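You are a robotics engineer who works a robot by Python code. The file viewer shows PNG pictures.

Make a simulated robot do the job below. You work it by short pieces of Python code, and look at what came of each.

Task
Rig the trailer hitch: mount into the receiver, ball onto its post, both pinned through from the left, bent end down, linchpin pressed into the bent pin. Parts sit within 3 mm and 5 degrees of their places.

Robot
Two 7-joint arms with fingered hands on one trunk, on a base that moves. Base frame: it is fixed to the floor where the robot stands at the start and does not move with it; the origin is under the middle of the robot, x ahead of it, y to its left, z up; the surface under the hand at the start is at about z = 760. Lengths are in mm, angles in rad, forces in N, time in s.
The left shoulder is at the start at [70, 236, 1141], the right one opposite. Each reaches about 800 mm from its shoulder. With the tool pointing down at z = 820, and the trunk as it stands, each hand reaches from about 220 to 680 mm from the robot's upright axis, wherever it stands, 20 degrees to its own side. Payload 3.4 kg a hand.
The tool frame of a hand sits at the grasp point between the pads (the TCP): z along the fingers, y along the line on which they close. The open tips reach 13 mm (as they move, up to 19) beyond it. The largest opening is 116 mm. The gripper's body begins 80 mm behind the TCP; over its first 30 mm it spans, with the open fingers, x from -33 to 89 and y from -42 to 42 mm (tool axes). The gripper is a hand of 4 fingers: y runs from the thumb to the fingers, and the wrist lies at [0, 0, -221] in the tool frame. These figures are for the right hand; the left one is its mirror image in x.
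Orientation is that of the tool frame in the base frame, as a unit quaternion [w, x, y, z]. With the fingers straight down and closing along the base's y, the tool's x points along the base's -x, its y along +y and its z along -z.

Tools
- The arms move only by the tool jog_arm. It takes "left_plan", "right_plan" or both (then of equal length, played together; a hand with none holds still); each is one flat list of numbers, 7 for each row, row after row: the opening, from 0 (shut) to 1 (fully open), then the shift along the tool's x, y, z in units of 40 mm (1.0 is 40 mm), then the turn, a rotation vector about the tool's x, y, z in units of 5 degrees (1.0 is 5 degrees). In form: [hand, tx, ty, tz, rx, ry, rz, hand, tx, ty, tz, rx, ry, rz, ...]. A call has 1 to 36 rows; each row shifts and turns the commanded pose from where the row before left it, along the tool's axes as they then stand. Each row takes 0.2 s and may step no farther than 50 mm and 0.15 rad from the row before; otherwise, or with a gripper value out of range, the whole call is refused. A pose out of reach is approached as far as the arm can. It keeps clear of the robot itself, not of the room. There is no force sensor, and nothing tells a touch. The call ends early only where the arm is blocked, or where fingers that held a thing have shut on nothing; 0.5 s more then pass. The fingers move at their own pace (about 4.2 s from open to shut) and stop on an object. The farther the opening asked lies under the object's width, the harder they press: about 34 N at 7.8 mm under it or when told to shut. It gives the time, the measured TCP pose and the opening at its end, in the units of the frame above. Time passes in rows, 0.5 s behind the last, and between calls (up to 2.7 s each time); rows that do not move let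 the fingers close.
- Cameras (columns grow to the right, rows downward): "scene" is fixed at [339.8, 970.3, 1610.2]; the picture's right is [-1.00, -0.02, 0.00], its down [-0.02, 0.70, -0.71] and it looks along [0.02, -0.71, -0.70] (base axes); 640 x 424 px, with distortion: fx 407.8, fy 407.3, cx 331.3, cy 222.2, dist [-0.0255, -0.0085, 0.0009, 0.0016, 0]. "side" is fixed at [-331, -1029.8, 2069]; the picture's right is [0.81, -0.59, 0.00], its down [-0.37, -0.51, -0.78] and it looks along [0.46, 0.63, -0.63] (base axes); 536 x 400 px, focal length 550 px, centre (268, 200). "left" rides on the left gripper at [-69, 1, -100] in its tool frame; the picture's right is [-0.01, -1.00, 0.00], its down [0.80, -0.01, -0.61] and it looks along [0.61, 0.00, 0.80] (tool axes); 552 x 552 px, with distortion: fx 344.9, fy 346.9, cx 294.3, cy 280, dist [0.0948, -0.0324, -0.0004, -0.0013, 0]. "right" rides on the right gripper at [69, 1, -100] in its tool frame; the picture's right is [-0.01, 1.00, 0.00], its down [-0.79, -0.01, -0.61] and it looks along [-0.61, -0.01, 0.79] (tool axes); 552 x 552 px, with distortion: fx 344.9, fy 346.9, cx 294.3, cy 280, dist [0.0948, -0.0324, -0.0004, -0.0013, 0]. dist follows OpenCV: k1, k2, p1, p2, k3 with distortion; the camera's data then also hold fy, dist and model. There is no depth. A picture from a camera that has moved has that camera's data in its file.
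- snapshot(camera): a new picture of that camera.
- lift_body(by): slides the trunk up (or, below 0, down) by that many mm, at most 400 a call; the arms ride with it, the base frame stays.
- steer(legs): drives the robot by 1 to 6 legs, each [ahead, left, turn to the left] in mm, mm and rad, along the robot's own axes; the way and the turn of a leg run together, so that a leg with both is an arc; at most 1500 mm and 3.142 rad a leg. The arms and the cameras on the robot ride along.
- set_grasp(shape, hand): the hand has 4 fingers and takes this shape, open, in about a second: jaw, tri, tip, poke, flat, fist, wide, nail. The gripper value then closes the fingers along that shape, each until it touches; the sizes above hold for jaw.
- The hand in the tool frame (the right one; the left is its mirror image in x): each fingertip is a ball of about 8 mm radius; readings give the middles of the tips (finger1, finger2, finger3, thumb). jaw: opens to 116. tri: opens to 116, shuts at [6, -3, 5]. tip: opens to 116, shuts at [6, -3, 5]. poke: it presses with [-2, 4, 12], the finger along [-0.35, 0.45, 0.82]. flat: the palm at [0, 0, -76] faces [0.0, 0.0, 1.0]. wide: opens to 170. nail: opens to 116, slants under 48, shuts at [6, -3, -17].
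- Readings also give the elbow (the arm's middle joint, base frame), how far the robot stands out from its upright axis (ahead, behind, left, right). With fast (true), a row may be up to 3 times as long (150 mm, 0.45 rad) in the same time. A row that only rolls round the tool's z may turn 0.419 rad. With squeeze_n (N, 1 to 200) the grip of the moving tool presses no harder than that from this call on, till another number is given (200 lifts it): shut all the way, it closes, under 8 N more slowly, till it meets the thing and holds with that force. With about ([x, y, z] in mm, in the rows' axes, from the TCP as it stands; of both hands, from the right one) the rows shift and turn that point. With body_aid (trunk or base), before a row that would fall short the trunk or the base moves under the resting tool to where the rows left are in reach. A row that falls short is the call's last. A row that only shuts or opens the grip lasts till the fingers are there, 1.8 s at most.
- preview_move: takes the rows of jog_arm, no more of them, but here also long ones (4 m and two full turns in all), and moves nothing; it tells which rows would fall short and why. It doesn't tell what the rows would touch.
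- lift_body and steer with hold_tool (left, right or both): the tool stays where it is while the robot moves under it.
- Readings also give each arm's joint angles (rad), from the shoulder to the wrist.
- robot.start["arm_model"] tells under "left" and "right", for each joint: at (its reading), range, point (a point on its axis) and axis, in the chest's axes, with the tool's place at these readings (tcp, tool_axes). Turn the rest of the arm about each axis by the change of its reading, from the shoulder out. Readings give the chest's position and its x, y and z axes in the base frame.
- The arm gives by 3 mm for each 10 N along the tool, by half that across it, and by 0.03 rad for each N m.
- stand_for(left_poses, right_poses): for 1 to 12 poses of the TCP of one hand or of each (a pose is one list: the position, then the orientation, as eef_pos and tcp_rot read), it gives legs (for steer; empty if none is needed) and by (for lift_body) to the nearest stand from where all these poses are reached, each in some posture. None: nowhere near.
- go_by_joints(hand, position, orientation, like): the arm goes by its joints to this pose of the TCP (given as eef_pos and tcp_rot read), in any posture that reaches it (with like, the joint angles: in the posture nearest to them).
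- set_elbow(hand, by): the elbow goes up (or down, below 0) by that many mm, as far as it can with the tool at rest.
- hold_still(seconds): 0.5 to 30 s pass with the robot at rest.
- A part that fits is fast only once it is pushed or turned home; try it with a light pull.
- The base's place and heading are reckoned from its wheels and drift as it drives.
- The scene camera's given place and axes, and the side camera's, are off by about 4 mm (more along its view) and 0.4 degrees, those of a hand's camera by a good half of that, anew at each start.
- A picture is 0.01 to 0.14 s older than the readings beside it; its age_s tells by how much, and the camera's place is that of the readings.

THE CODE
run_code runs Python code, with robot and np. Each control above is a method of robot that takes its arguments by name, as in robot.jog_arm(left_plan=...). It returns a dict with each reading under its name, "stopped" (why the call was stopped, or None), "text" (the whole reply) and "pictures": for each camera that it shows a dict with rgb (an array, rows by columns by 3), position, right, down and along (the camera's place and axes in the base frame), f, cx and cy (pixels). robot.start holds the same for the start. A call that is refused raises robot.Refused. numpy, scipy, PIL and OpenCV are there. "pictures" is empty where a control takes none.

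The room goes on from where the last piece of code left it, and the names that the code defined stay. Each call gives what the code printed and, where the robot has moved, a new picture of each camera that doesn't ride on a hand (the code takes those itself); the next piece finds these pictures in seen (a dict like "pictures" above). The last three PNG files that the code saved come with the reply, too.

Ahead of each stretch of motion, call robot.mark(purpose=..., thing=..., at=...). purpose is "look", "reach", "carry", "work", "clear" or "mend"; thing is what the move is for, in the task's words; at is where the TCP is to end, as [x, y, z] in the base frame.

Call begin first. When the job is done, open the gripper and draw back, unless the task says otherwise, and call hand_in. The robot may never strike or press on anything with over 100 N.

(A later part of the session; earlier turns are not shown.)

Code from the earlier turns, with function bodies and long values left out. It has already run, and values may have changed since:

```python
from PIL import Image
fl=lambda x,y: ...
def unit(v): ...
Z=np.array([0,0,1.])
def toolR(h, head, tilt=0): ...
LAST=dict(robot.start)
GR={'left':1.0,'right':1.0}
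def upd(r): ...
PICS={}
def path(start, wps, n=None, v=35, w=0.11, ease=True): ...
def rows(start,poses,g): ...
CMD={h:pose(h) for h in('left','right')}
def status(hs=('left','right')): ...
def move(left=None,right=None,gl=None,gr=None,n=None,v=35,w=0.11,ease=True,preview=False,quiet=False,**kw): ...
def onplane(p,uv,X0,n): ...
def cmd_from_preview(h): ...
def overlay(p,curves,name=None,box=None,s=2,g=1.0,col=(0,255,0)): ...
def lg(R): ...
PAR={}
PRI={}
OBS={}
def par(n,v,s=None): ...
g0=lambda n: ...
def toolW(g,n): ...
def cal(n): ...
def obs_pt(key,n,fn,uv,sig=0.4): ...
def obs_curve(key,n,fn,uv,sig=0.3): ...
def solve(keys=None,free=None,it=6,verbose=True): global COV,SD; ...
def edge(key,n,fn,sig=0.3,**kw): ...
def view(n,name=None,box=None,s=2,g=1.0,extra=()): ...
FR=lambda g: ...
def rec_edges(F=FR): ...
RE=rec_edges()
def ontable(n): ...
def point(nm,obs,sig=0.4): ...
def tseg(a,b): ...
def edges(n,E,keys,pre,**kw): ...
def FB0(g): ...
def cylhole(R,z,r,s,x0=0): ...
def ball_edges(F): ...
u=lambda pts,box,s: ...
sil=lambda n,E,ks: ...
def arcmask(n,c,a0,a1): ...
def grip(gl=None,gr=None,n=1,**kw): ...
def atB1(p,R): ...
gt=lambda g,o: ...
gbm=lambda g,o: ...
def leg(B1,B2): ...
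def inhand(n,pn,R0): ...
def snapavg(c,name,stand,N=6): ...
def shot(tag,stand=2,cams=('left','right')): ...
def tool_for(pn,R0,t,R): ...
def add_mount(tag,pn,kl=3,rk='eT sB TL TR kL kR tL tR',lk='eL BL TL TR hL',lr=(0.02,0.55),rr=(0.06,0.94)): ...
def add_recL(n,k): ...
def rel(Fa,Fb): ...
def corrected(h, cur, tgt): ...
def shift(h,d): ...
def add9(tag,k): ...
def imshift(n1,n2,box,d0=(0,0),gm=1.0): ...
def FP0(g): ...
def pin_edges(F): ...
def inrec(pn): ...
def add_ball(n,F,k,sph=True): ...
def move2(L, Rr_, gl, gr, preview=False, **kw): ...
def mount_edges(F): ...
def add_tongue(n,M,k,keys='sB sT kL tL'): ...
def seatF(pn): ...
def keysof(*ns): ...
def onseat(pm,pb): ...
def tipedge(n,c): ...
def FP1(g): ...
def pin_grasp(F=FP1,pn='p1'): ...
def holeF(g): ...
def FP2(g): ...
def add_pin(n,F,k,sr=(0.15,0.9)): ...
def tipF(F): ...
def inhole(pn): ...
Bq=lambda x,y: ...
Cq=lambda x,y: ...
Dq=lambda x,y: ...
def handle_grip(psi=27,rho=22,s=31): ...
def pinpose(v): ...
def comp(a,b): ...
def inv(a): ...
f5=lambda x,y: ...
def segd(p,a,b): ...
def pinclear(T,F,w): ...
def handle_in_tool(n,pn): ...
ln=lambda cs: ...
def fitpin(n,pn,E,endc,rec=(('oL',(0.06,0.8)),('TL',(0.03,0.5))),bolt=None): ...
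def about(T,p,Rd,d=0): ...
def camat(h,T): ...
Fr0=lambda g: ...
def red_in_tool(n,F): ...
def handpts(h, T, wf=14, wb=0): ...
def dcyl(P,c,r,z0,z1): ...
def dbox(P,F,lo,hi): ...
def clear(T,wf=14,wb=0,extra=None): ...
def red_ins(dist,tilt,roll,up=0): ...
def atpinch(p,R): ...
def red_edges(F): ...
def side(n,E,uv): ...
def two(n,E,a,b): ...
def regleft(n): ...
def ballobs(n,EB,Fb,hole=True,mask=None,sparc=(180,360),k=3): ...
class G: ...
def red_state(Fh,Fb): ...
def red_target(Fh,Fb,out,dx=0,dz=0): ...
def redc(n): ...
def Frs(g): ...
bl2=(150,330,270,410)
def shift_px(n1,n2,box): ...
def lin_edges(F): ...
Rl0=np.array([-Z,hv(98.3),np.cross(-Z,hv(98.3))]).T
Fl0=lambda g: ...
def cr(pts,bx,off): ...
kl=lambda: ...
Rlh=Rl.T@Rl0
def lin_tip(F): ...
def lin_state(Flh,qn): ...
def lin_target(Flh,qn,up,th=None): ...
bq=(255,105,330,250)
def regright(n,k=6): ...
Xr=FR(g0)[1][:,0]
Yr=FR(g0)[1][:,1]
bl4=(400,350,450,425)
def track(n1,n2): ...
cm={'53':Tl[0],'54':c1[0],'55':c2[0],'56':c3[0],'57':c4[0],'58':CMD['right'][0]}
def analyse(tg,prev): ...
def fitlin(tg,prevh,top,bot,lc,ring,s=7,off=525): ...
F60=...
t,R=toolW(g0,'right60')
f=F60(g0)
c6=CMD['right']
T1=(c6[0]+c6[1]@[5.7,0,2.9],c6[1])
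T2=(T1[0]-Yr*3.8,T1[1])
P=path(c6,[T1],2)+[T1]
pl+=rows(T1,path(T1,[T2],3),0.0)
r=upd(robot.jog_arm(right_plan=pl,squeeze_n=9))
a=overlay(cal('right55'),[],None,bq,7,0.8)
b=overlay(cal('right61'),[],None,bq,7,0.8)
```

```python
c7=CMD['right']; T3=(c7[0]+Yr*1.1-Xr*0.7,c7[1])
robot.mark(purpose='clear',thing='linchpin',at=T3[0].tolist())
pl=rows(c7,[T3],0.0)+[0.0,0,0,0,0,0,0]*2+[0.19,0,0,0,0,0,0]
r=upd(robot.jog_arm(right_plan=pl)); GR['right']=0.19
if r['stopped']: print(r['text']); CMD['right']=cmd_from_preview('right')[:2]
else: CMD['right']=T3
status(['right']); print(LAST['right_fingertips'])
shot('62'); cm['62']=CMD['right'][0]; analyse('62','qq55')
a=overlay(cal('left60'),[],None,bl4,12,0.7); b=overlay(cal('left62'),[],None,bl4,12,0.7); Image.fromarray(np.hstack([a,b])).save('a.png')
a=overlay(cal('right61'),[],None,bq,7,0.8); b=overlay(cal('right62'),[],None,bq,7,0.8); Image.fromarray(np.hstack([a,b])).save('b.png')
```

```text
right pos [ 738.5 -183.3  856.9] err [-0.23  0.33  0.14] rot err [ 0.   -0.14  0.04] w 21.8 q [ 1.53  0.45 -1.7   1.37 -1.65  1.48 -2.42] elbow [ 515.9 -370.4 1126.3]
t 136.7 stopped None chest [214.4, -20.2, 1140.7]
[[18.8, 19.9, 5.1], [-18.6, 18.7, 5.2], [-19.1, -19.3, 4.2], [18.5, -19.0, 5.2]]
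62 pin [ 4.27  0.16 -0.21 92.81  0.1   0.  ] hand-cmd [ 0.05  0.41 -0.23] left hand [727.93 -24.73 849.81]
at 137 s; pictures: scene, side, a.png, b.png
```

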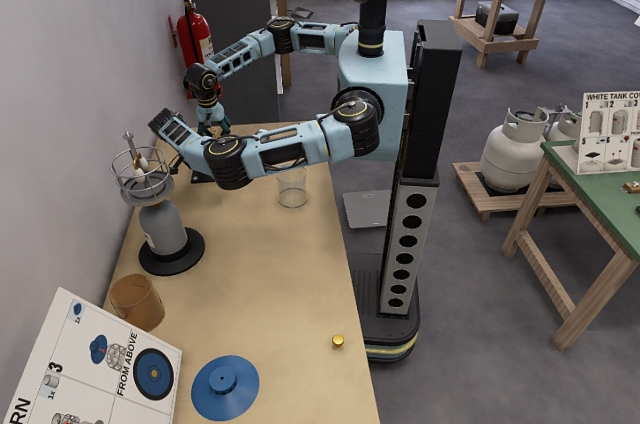

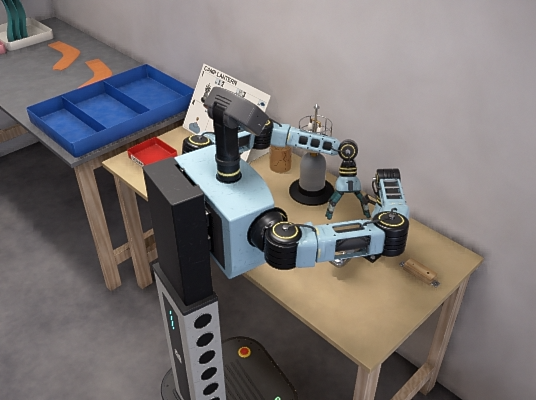

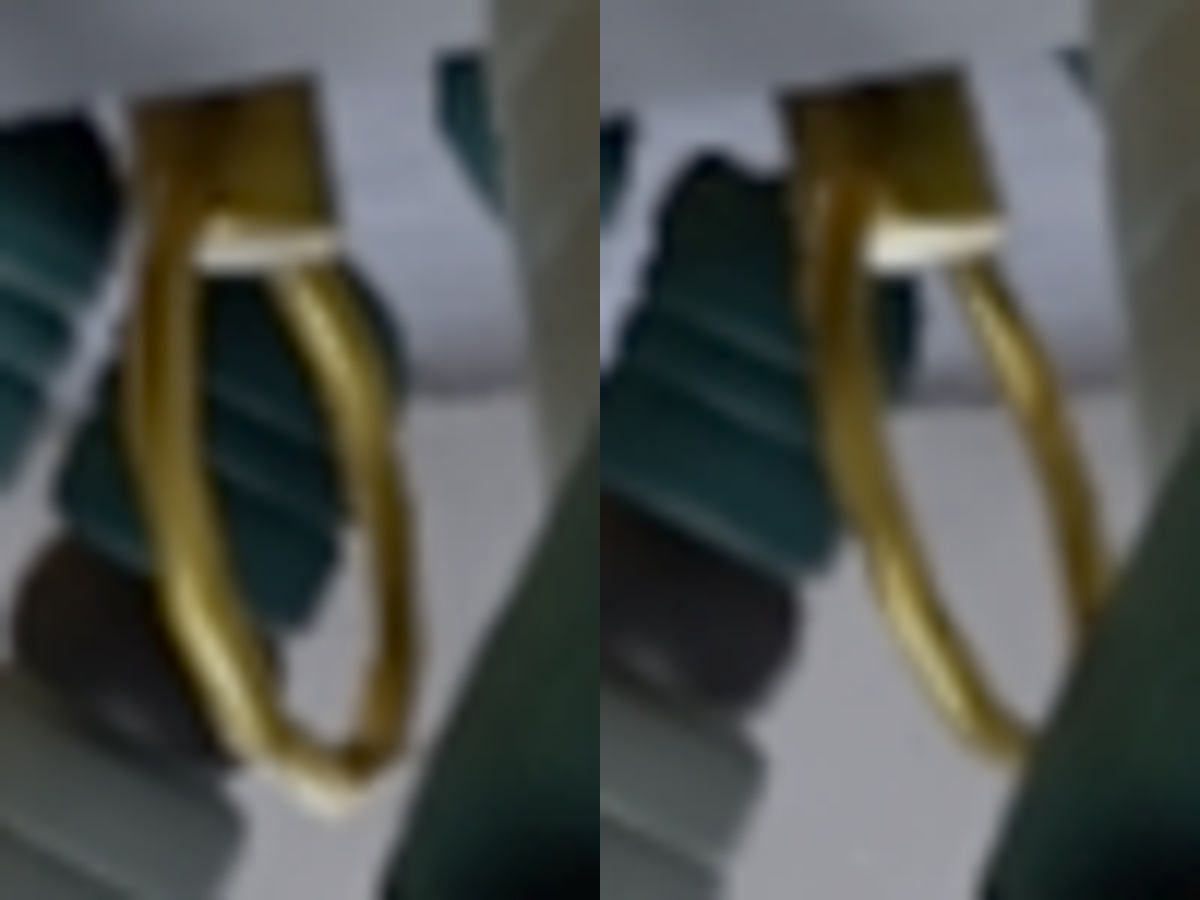

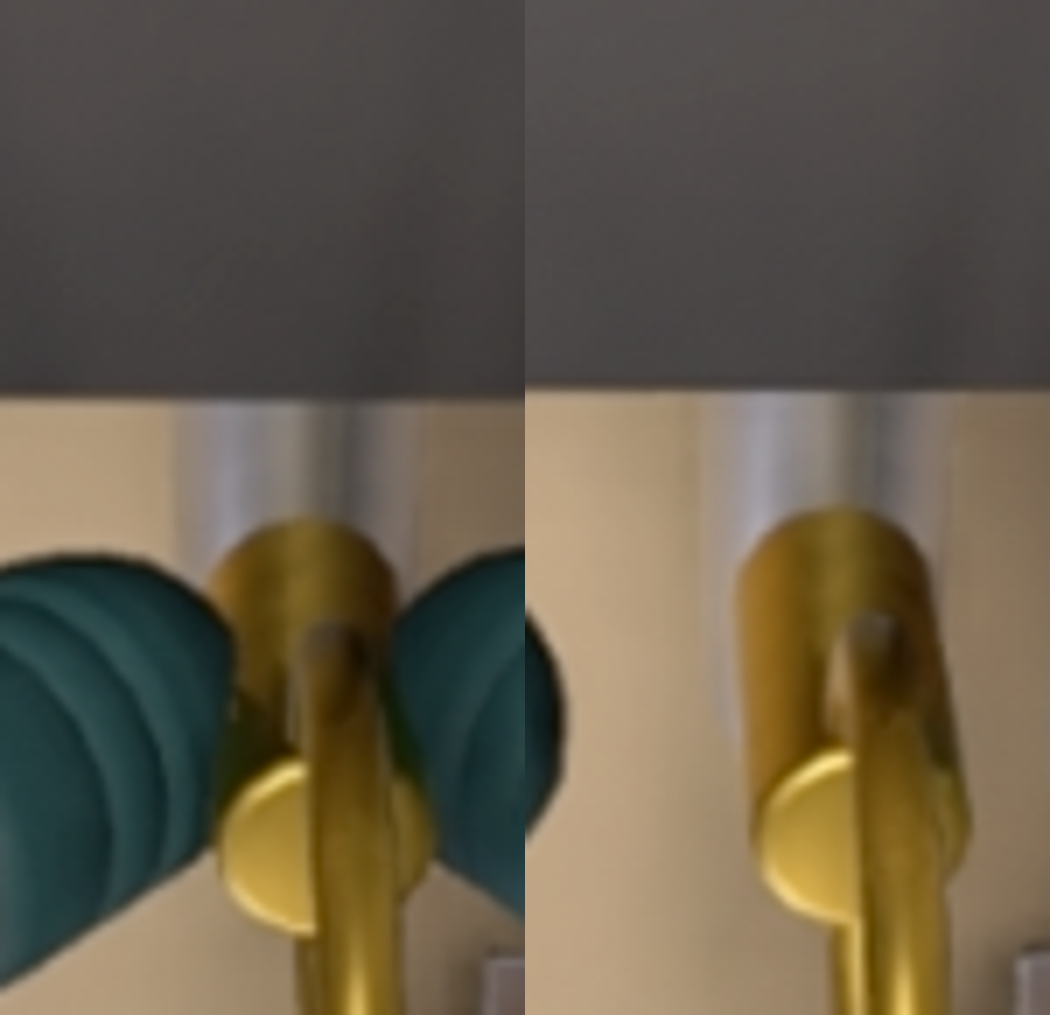

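```python
F62=fitlin('62','lh3',[(756,832),(972,825),(775,782),(812,752),(775,885),(812,917),(850,924),(955,878),(955,778)],[(738,580),(760,542),(797,516),(835,507),(875,516),(910,545),(930,585)],(908,245),[(838,330),(850,470),(885,600),(935,700),(990,750),(1085,560),(1060,440),(1010,340)])
B='right62'; E62=lin_edges(F62)
edges(B,E62,'h+1 h-1','l',k=1.5,rng=(0.1,0.9)); edges('left62',E62,'h+1 h-1','l',k=1.5,rng=(0.03,0.27))
solve([k for k in keysof(B,'left62') if k[1] in('ltop','lbot','lc','lr','lh+1','lh-1')],['lh_62'])
f=F62(g0); h=holeF(g0); M=FR(g0)[1].T
print('top',f[0],'axis at pin height rel. left hole',M@(f[0]+f[1][:,0]*26-h[0]),'dir deg',np.degrees(M@f[1][:,0])[:2],'ring',np.degrees(M@f[1][:,1])[0],SD['lh_62'])
view(B,'a.png',(255,140,340,330),6,0.8,extra=sil(B,E62,'ring'))
print(PAR['rec'])
```

```text
median rms 0.31 worst []
[17.4   2.42 -4.24 -1.87  3.31  1.02] [0.2  0.09 0.28 1.16 0.42 0.6 ]
top [ 738.62 -165.32  859.04] axis at pin height rel. left hole [ -0.65 -59.39  -1.07] dir deg [-3.68  1.37] ring -1.8859746129015
median rms 0.26 worst []
top [ 738.62 -165.3   859.08] axis at pin height rel. left hole [ -0.62 -59.34  -1.03] dir deg [-3.63  1.42] ring -1.907575098932617 [0.15 0.06 0.22 1.15 0.32 0.56]
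[ 697.46 -131.83  834.17    0.      0.      8.3 ]
at 137 s; pictures: a.png
```

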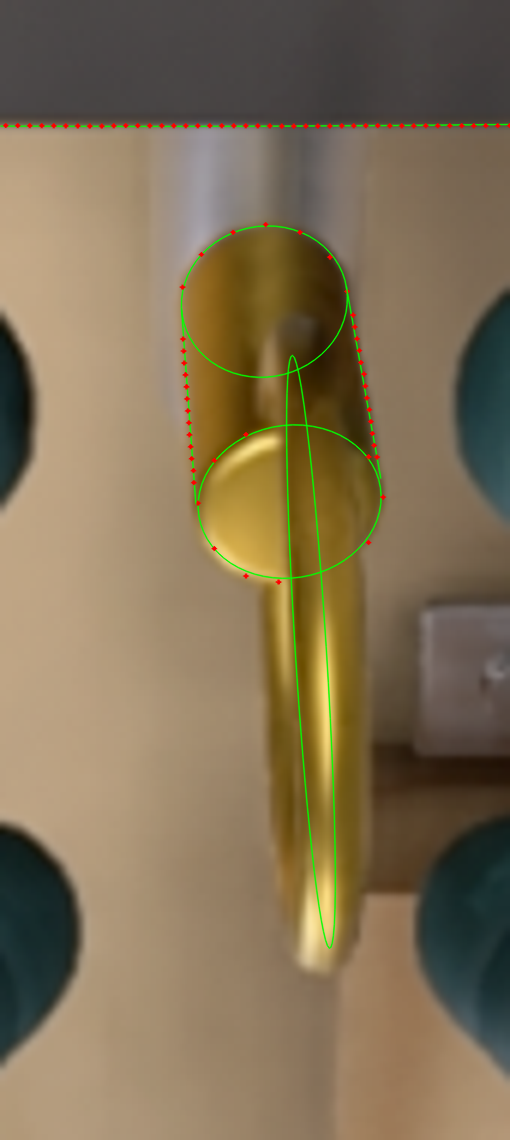

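```python
t,R=toolW(g0,'right62'); f=F62(g0)
ys=(R.T@(np.ravel(onplane(cal('right62'),u([(455,405)],(255,140,340,330),6)[0],t+R@[19,0,4.8],R@unit(np.array([-50,0,104.8]))))-t))
rt_=f[0]-f[1][:,0]*25.1; print('finger surface',ys,'ring top in tool',R.T@(rt_-t))
touch=(rt_+Xr*1.4)-(t+R@[18.9,ys[1],4.8]); print(touch)
c8=CMD['right']; Tn=(c8[0]+touch-Xr*4.0,c8[1])
P=path(c8,[(c8[0]+touch+Xr*3.0,c8[1])],3)+[(c8[0]+touch-Xr*d,c8[1]) for d in (0,1.6,3.0,4.0)]
robot.mark(purpose='work',thing='bent pin and linchpin, set plumb',at=Tn[0].tolist())
r=upd(robot.jog_arm(right_plan=rows(c8,P,0.19))); CMD['right']=Tn; status(['right'])
shot('63'); cm['63']=CMD['right'][0]; analyse('63','qq55')
overlay(cal('left63'),[],'a.png',(300,200,470,470),4,0.8); overlay(cal('right63'),[],'b.png',(240,90,360,280),5,0.8)
```

```text
finger surface [18.72 11.5   4.67] ring top in tool [ 14.35   3.86 -29.15]
[-5.79 -2.08 34.28]
right pos [ 728.4 -184.9  891.9] err [-0.58  1.38  0.86] rot err [ 0.   -0.14  0.04] w 21.8 q [ 1.58  0.49 -1.67  1.45 -1.62  1.54 -2.4 ] elbow [ 513.1 -377.6 1139.4]
t 138.5 stopped None chest [214.4, -20.2, 1140.7]
63 pin [ 4.55 -0.23 -0.13 89.31 -0.25  0.04] hand-cmd [0.69 0.05 0.06] left hand [727.92 -24.74 849.87]
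at 139 s; pictures: scene, side, a.png, b.png
```

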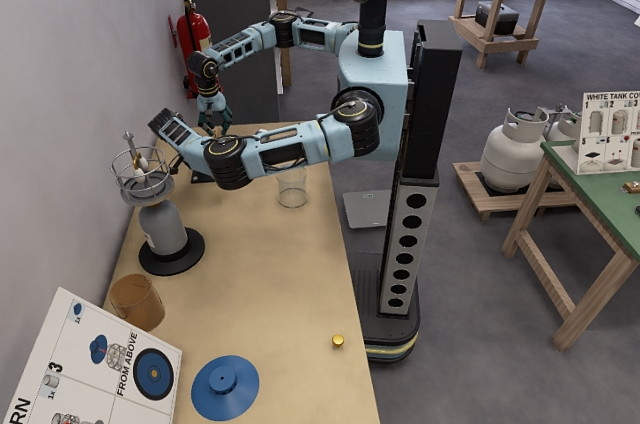

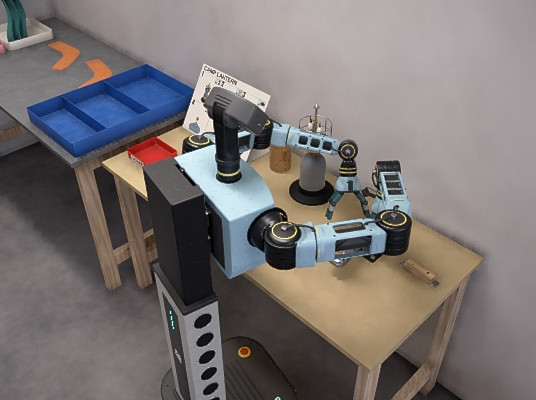

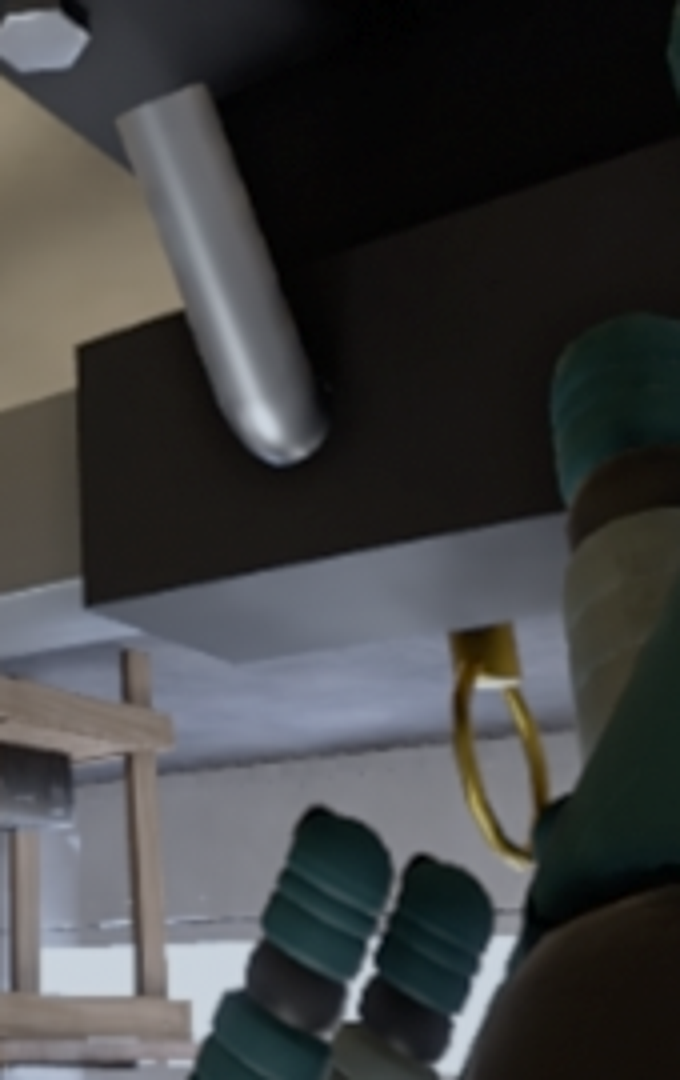

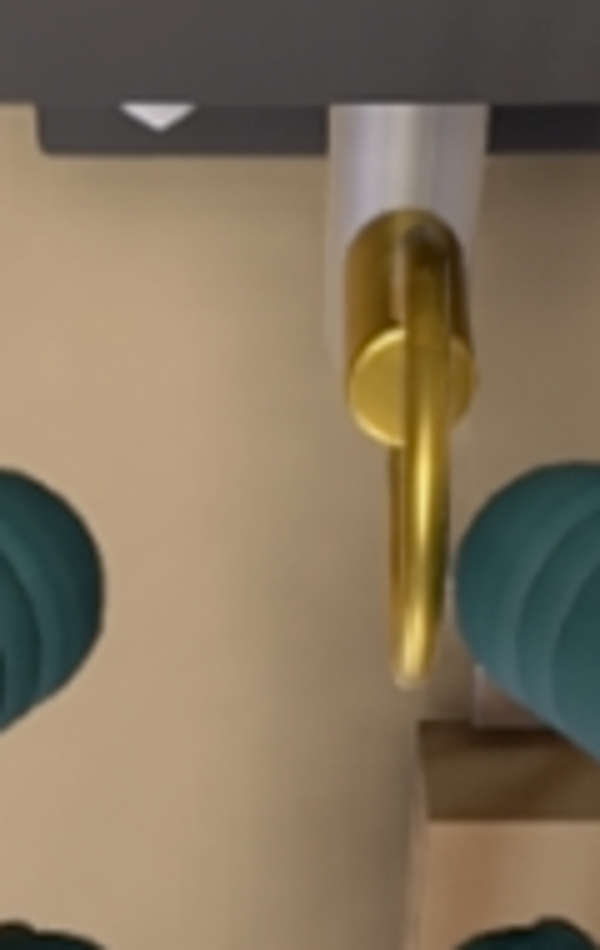

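```python
c9=CMD['right']
Rend=(np.array([690.,-340,975]),toolR('right',290,6)); Lend=(np.array([690.,15,930]),toolR('left',245,20))
robot.mark(purpose='clear',thing='trailer hitch',at=Rend[0].tolist())
r=move(right=[(c9[0]+Xr*7+Z*2,c9[1]),(c9[0]+Xr*9+Z*30,c9[1])],gr=[0.25,0.3,0.35,0.4],n=4)
shot('64'); cm['64']=CMD['right'][0]; analyse('64','qq55')
if abs(PAR['qq64'][3]-90)<2.0 and PAR['qq64'][0]<5.3:
    move(left=[Lend],right=[(np.array([725.,-235,965]),c9[1]),Rend],gr=1.0,n=10,preview=True)
    r=move(left=[Lend],right=[(np.array([725.,-235,965]),c9[1]),Rend],gr=1.0,n=10)
    shot('65',2,('left','right','side','scene'))
    overlay(cal('left65'),[],'a.png',None,2,0.8); overlay(cal('side65'),[],'b.png',(315,200,415,280),10,0.8)
```

```text
right pos [ 737.8 -185.1  920.7] err [-0.09 -0.12 -0.34] rot err [-0.01  0.02  0.12] w 45.3 q [ 1.63  0.47 -1.64  1.4  -1.58  1.6  -2.42] elbow [ 513.8 -373.2 1152.9]
t 139.8 stopped None chest [214.4, -20.2, 1140.7]
64 pin [ 4.51 -0.3  -0.15 89.07 -0.33  0.05] hand-cmd [ 0.4   0.17 -1.11] left hand [727.97 -24.64 849.86]
10 rows: every row is in reach
left fingertips at the last pose, as now bent (base frame): [[638.0, 58.0, 920.0], [622.0, 26.0, 933.0], [742.0, -30.0, 933.0], [757.0, 2.0, 919.0]]
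right fingertips at the last pose, as now bent (base frame): [[712.0, -312.0, 968.0], [725.0, -348.0, 972.0], [667.0, -369.0, 972.0], [654.0, -333.0, 968.0]]
left pos [689.1  15.6 931.1] err [-0.9  0.6  1.1] rot err [ 0.1   0.21 -0.5 ] w 115.1 q [ 1.54  0.62 -1.54  1.6  -1.3   1.4   0.58] elbow [ 543.4  332.2 1132.4]
right pos [ 689.7 -339.9  974.7] err [-0.3  0.1 -0.3] rot err [ 0.02 -0.17 -0.01] w 115.6 q [ 1.75  0.98 -1.63  1.72 -1.56  1.68 -2.83] elbow [ 423.1 -483.6 1171.7]
t 143.0 stopped None chest [212.1, -20.2, 1139.1]
at 143 s; pictures: scene, side, a.png, b.png
```

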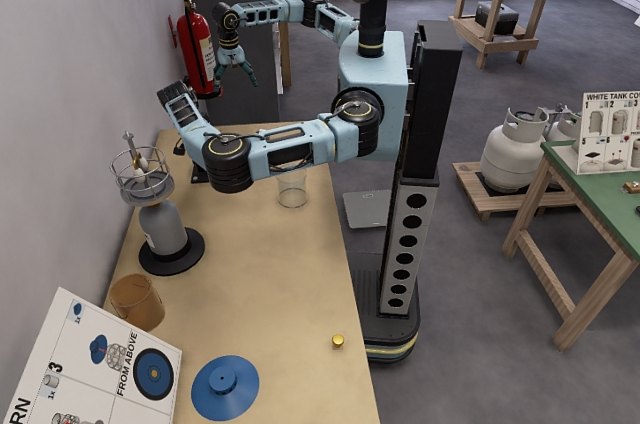

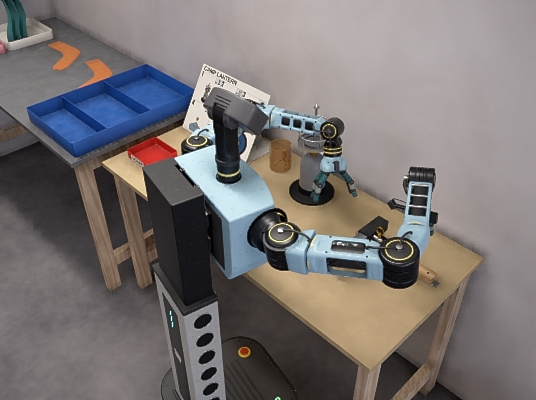

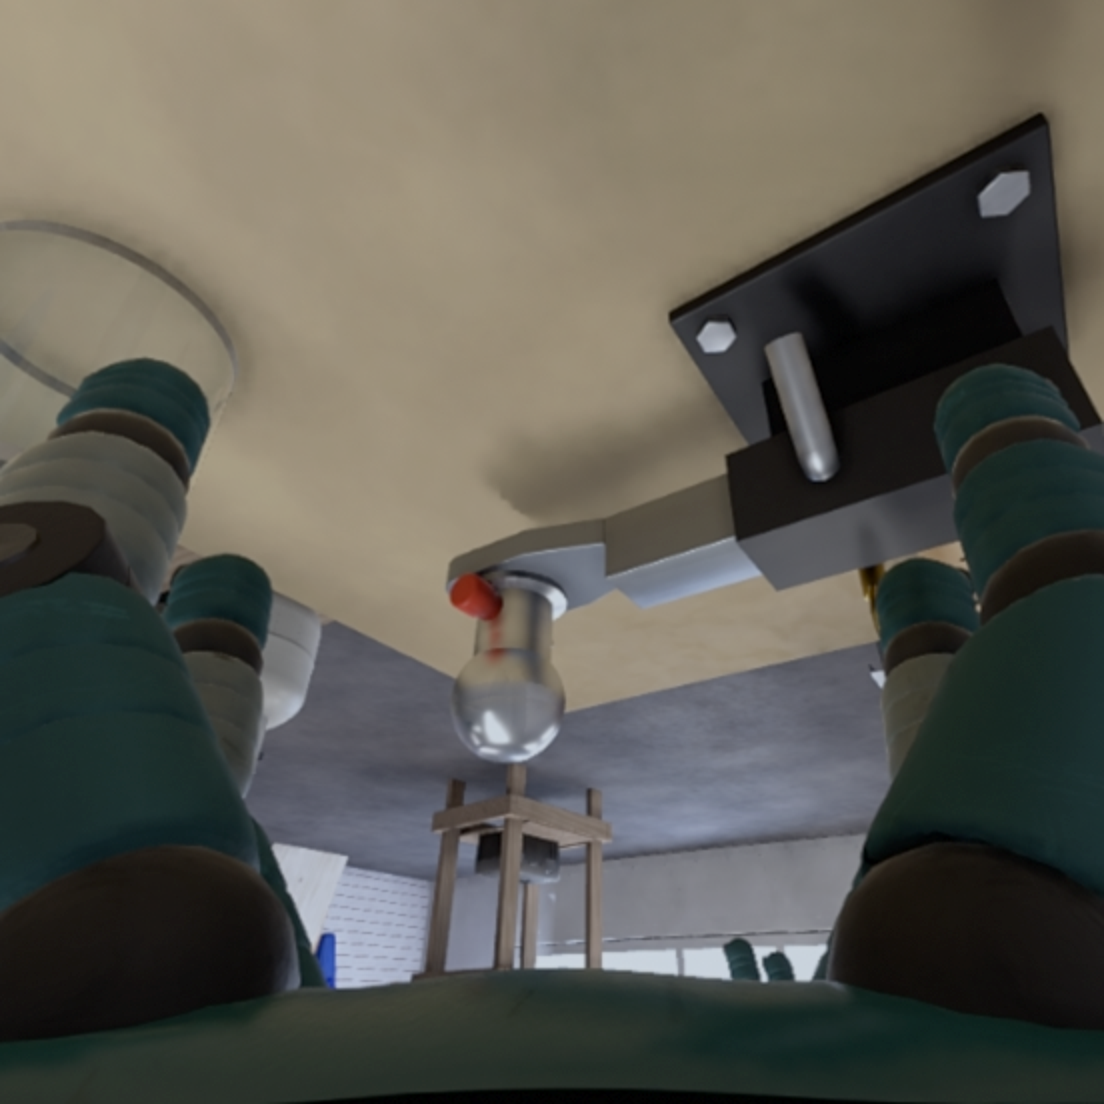

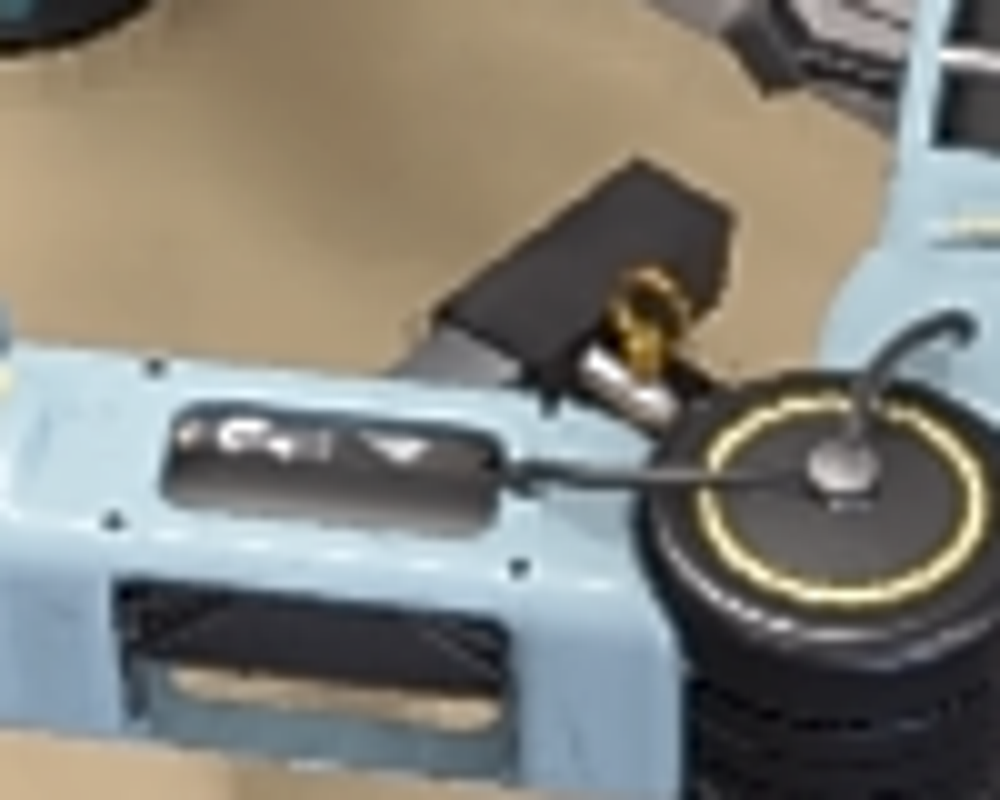

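```python
for n2 in ('left51','left64'):
    print(n2,[(nm,shift_px('left50',n2,bx)) for nm,bx in [('tip',(240,368,249,382)),('flange',(228,342,252,356)),('rec',(312,280,330,296))]])
print('lin 62->64',shift_px('left63','left64',(412,360,434,380)),shift_px('left63','left64',(312,345,330,358)))
A='left65'; PRI['v_'+A][1][:]=[1.2,1.2,1.2,0.15,0.15,0.15]
edge('roL',A,RE['oL'],k=3); edge('roT',A,RE['oT'],k=3); edge('rTL',A,RE['TL'],k=3,rng=(0.03,0.55)); edge('rTR',A,RE['TR'],k=3,rng=(0.03,0.25)); edge('rBL',A,RE['BL'],k=3,rng=(0.02,0.08))
point('bFL',[(A,fl(1004,195))],0.6); point('bNL',[(A,fl(716,338))],0.6); solve(keysof(A),['v_'+A])
par('m7',PAR['m6'],[0.4,0.7,0.3,0.4,0.2,0.7]); par('b7',PAR['b6'],[0.3,0.3,0.1,0.1,0.1,0.5]); Fb7=onseat('m7','b7'); EB7=ball_edges(Fb7)
for n in ('left64','left65'): edge('bfl',n,EB7['fl'],k=2.5,rng=(0,1),mask=(lambda q:q[0]>204 and q[1]<356) if n=='left64' else (lambda q:q[0]>254 and q[1]<303))
solve([('left64','bfl'),('left65','bfl')],['m7','b7']); print(PAR['m7'],PAR['b7'])
def Frs7(g):
    t,R=Fb7(g); return t+R@[0,g('bd')[2]+g('rd')[3],g('bd')[5]],R@np.array([[0,-1,0],[1,0,0],[0,0,1.]]).T
Es7=red_edges(Frs7); Ef=pin_edges(inhole('qq64'))
def Fln(g):
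    p=pinpose([4.0,0,-0.4,90,0,0]); return p[0]+p[1]@[63.05,-6.32-19.96,0],Rl0
El=lin_edges(Fln)
overlay(cal(A),ln(sil(A,Ef,'h+1 h-1')+sil(A,EB7,'fl sp')+sil(A,Es7,'top col')+sil(A,El,'top ring')),'a.png',(210,140,470,400),4,0.7)
a=overlay(cal('left64'),[],None,bl2,7,0.7); b=overlay(cal('left64'),ln(sil('left64',Es7,'top col tip')+sil('left64',EB7,'fl')),None,bl2,7,0.7); c=overlay(cal('left64'),sil('left64',El,'top ring'),None,(400,350,450,430),14,0.7)
Image.fromarray(np.hstack([np.vstack([a,b]),c])).save('b.png')
Image.fromarray(np.vstack([np.hstack([PICS['scene0']['rgb'][:400],PICS['side0']['rgb']]),np.hstack([PICS['scene65']['rgb'][:400],PICS['side65']['rgb']])])).save('c.png')
```

```text
left51 [('tip', (array([-0.89, -0.4 ]), 0.993)), ('flange', (array([-0.48,  0.48]), 0.93)), ('rec', (array([-0.96, -0.12]), 0.988))]
left64 [('tip', (array([-0.59,  0.01]), 0.998)), ('flange', (array([-0.18,  0.96]), 0.959)), ('rec', (array([-0.46,  0.55]), 0.987))]
lin 62->64 (array([-0.22, -0.01]), 0.992) (array([-0.01,  0.02]), 0.999)
median rms 0.11 worst []
median rms 0.175 worst []
[95.37  0.81 -1.04 -0.6   0.21  0.38] [-0.23  0.11 -0.    0.01 -0.02  0.36]
at 143 s; pictures: a.png, b.png, c.png
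```

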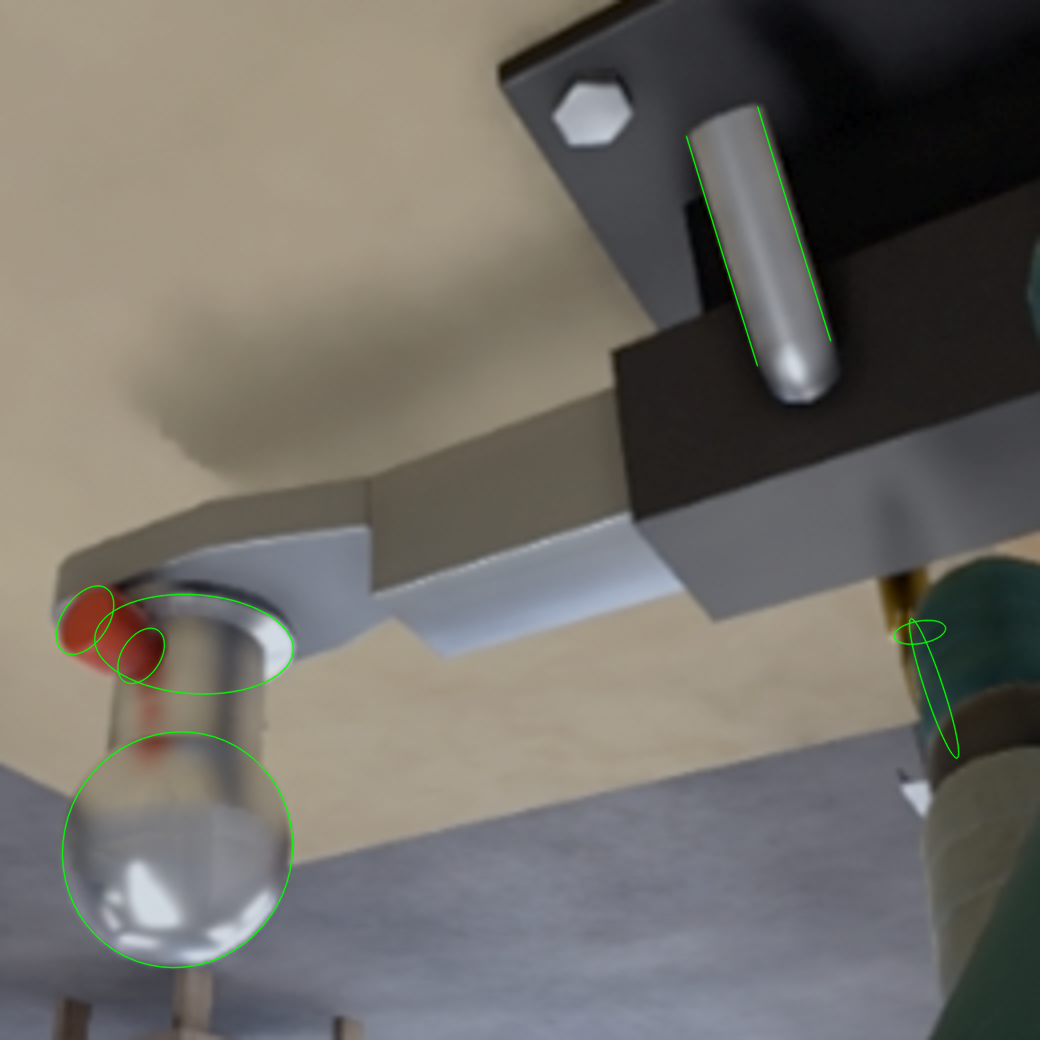

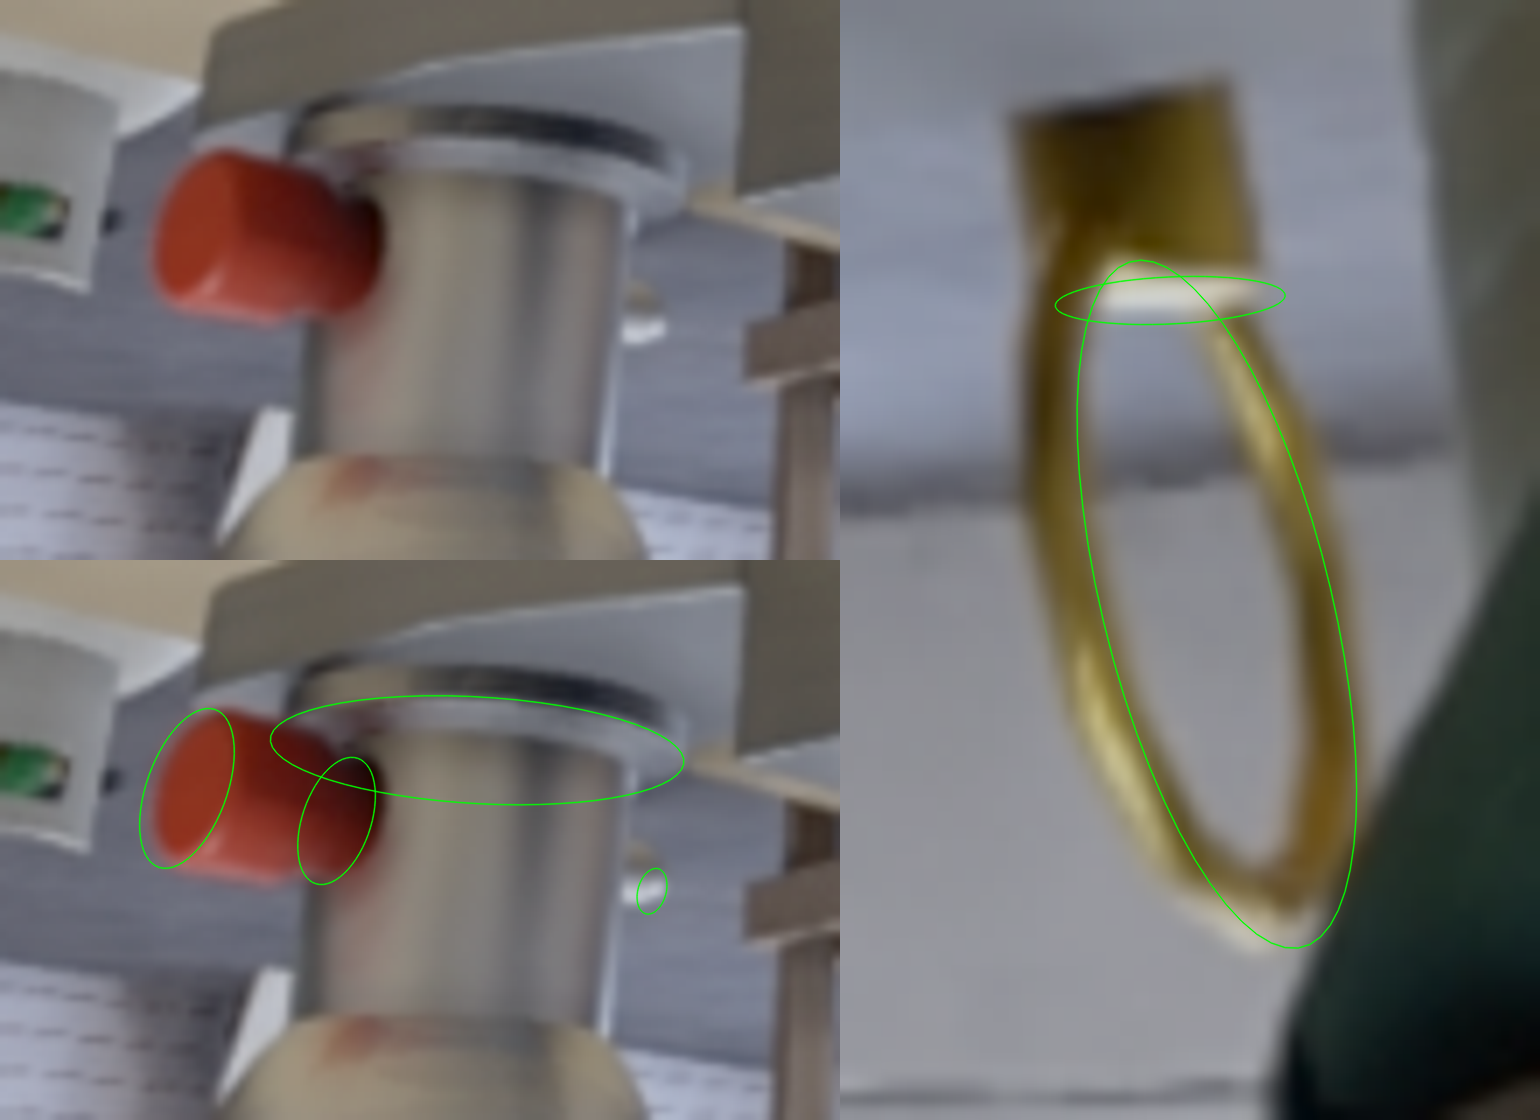

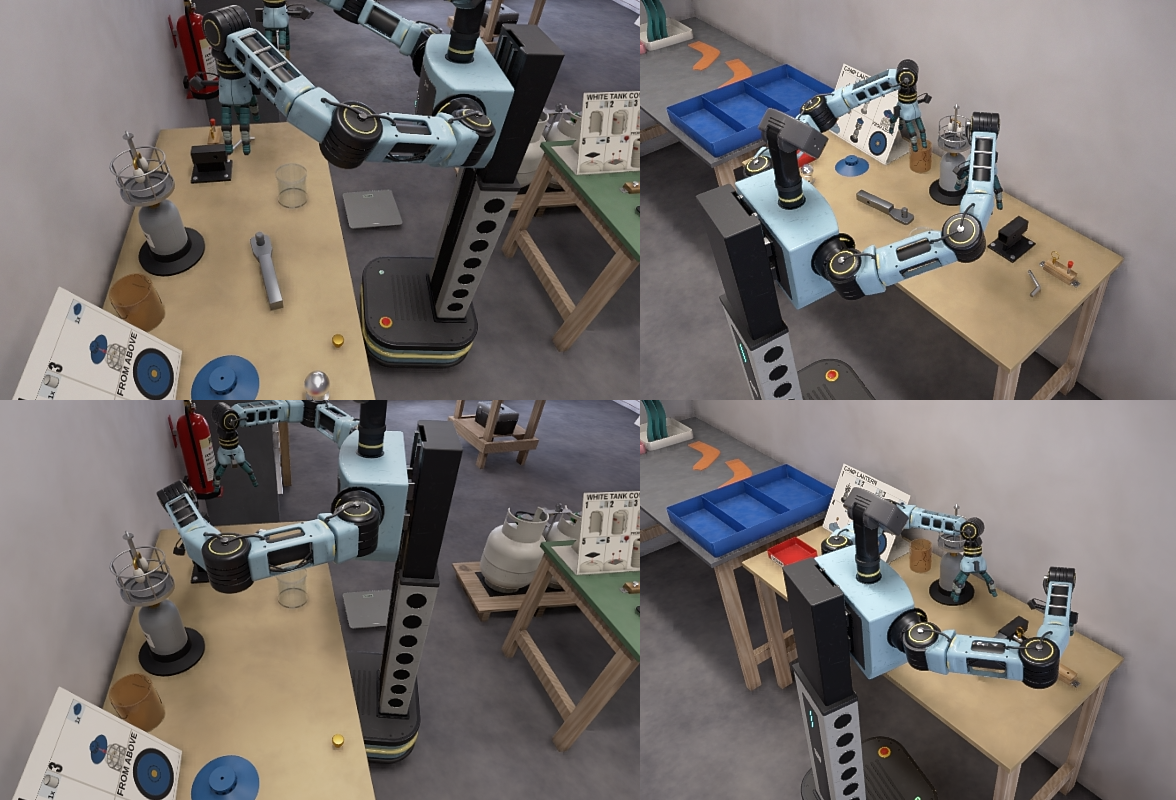

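Request:
hand_in()

```text
Handed in.
```

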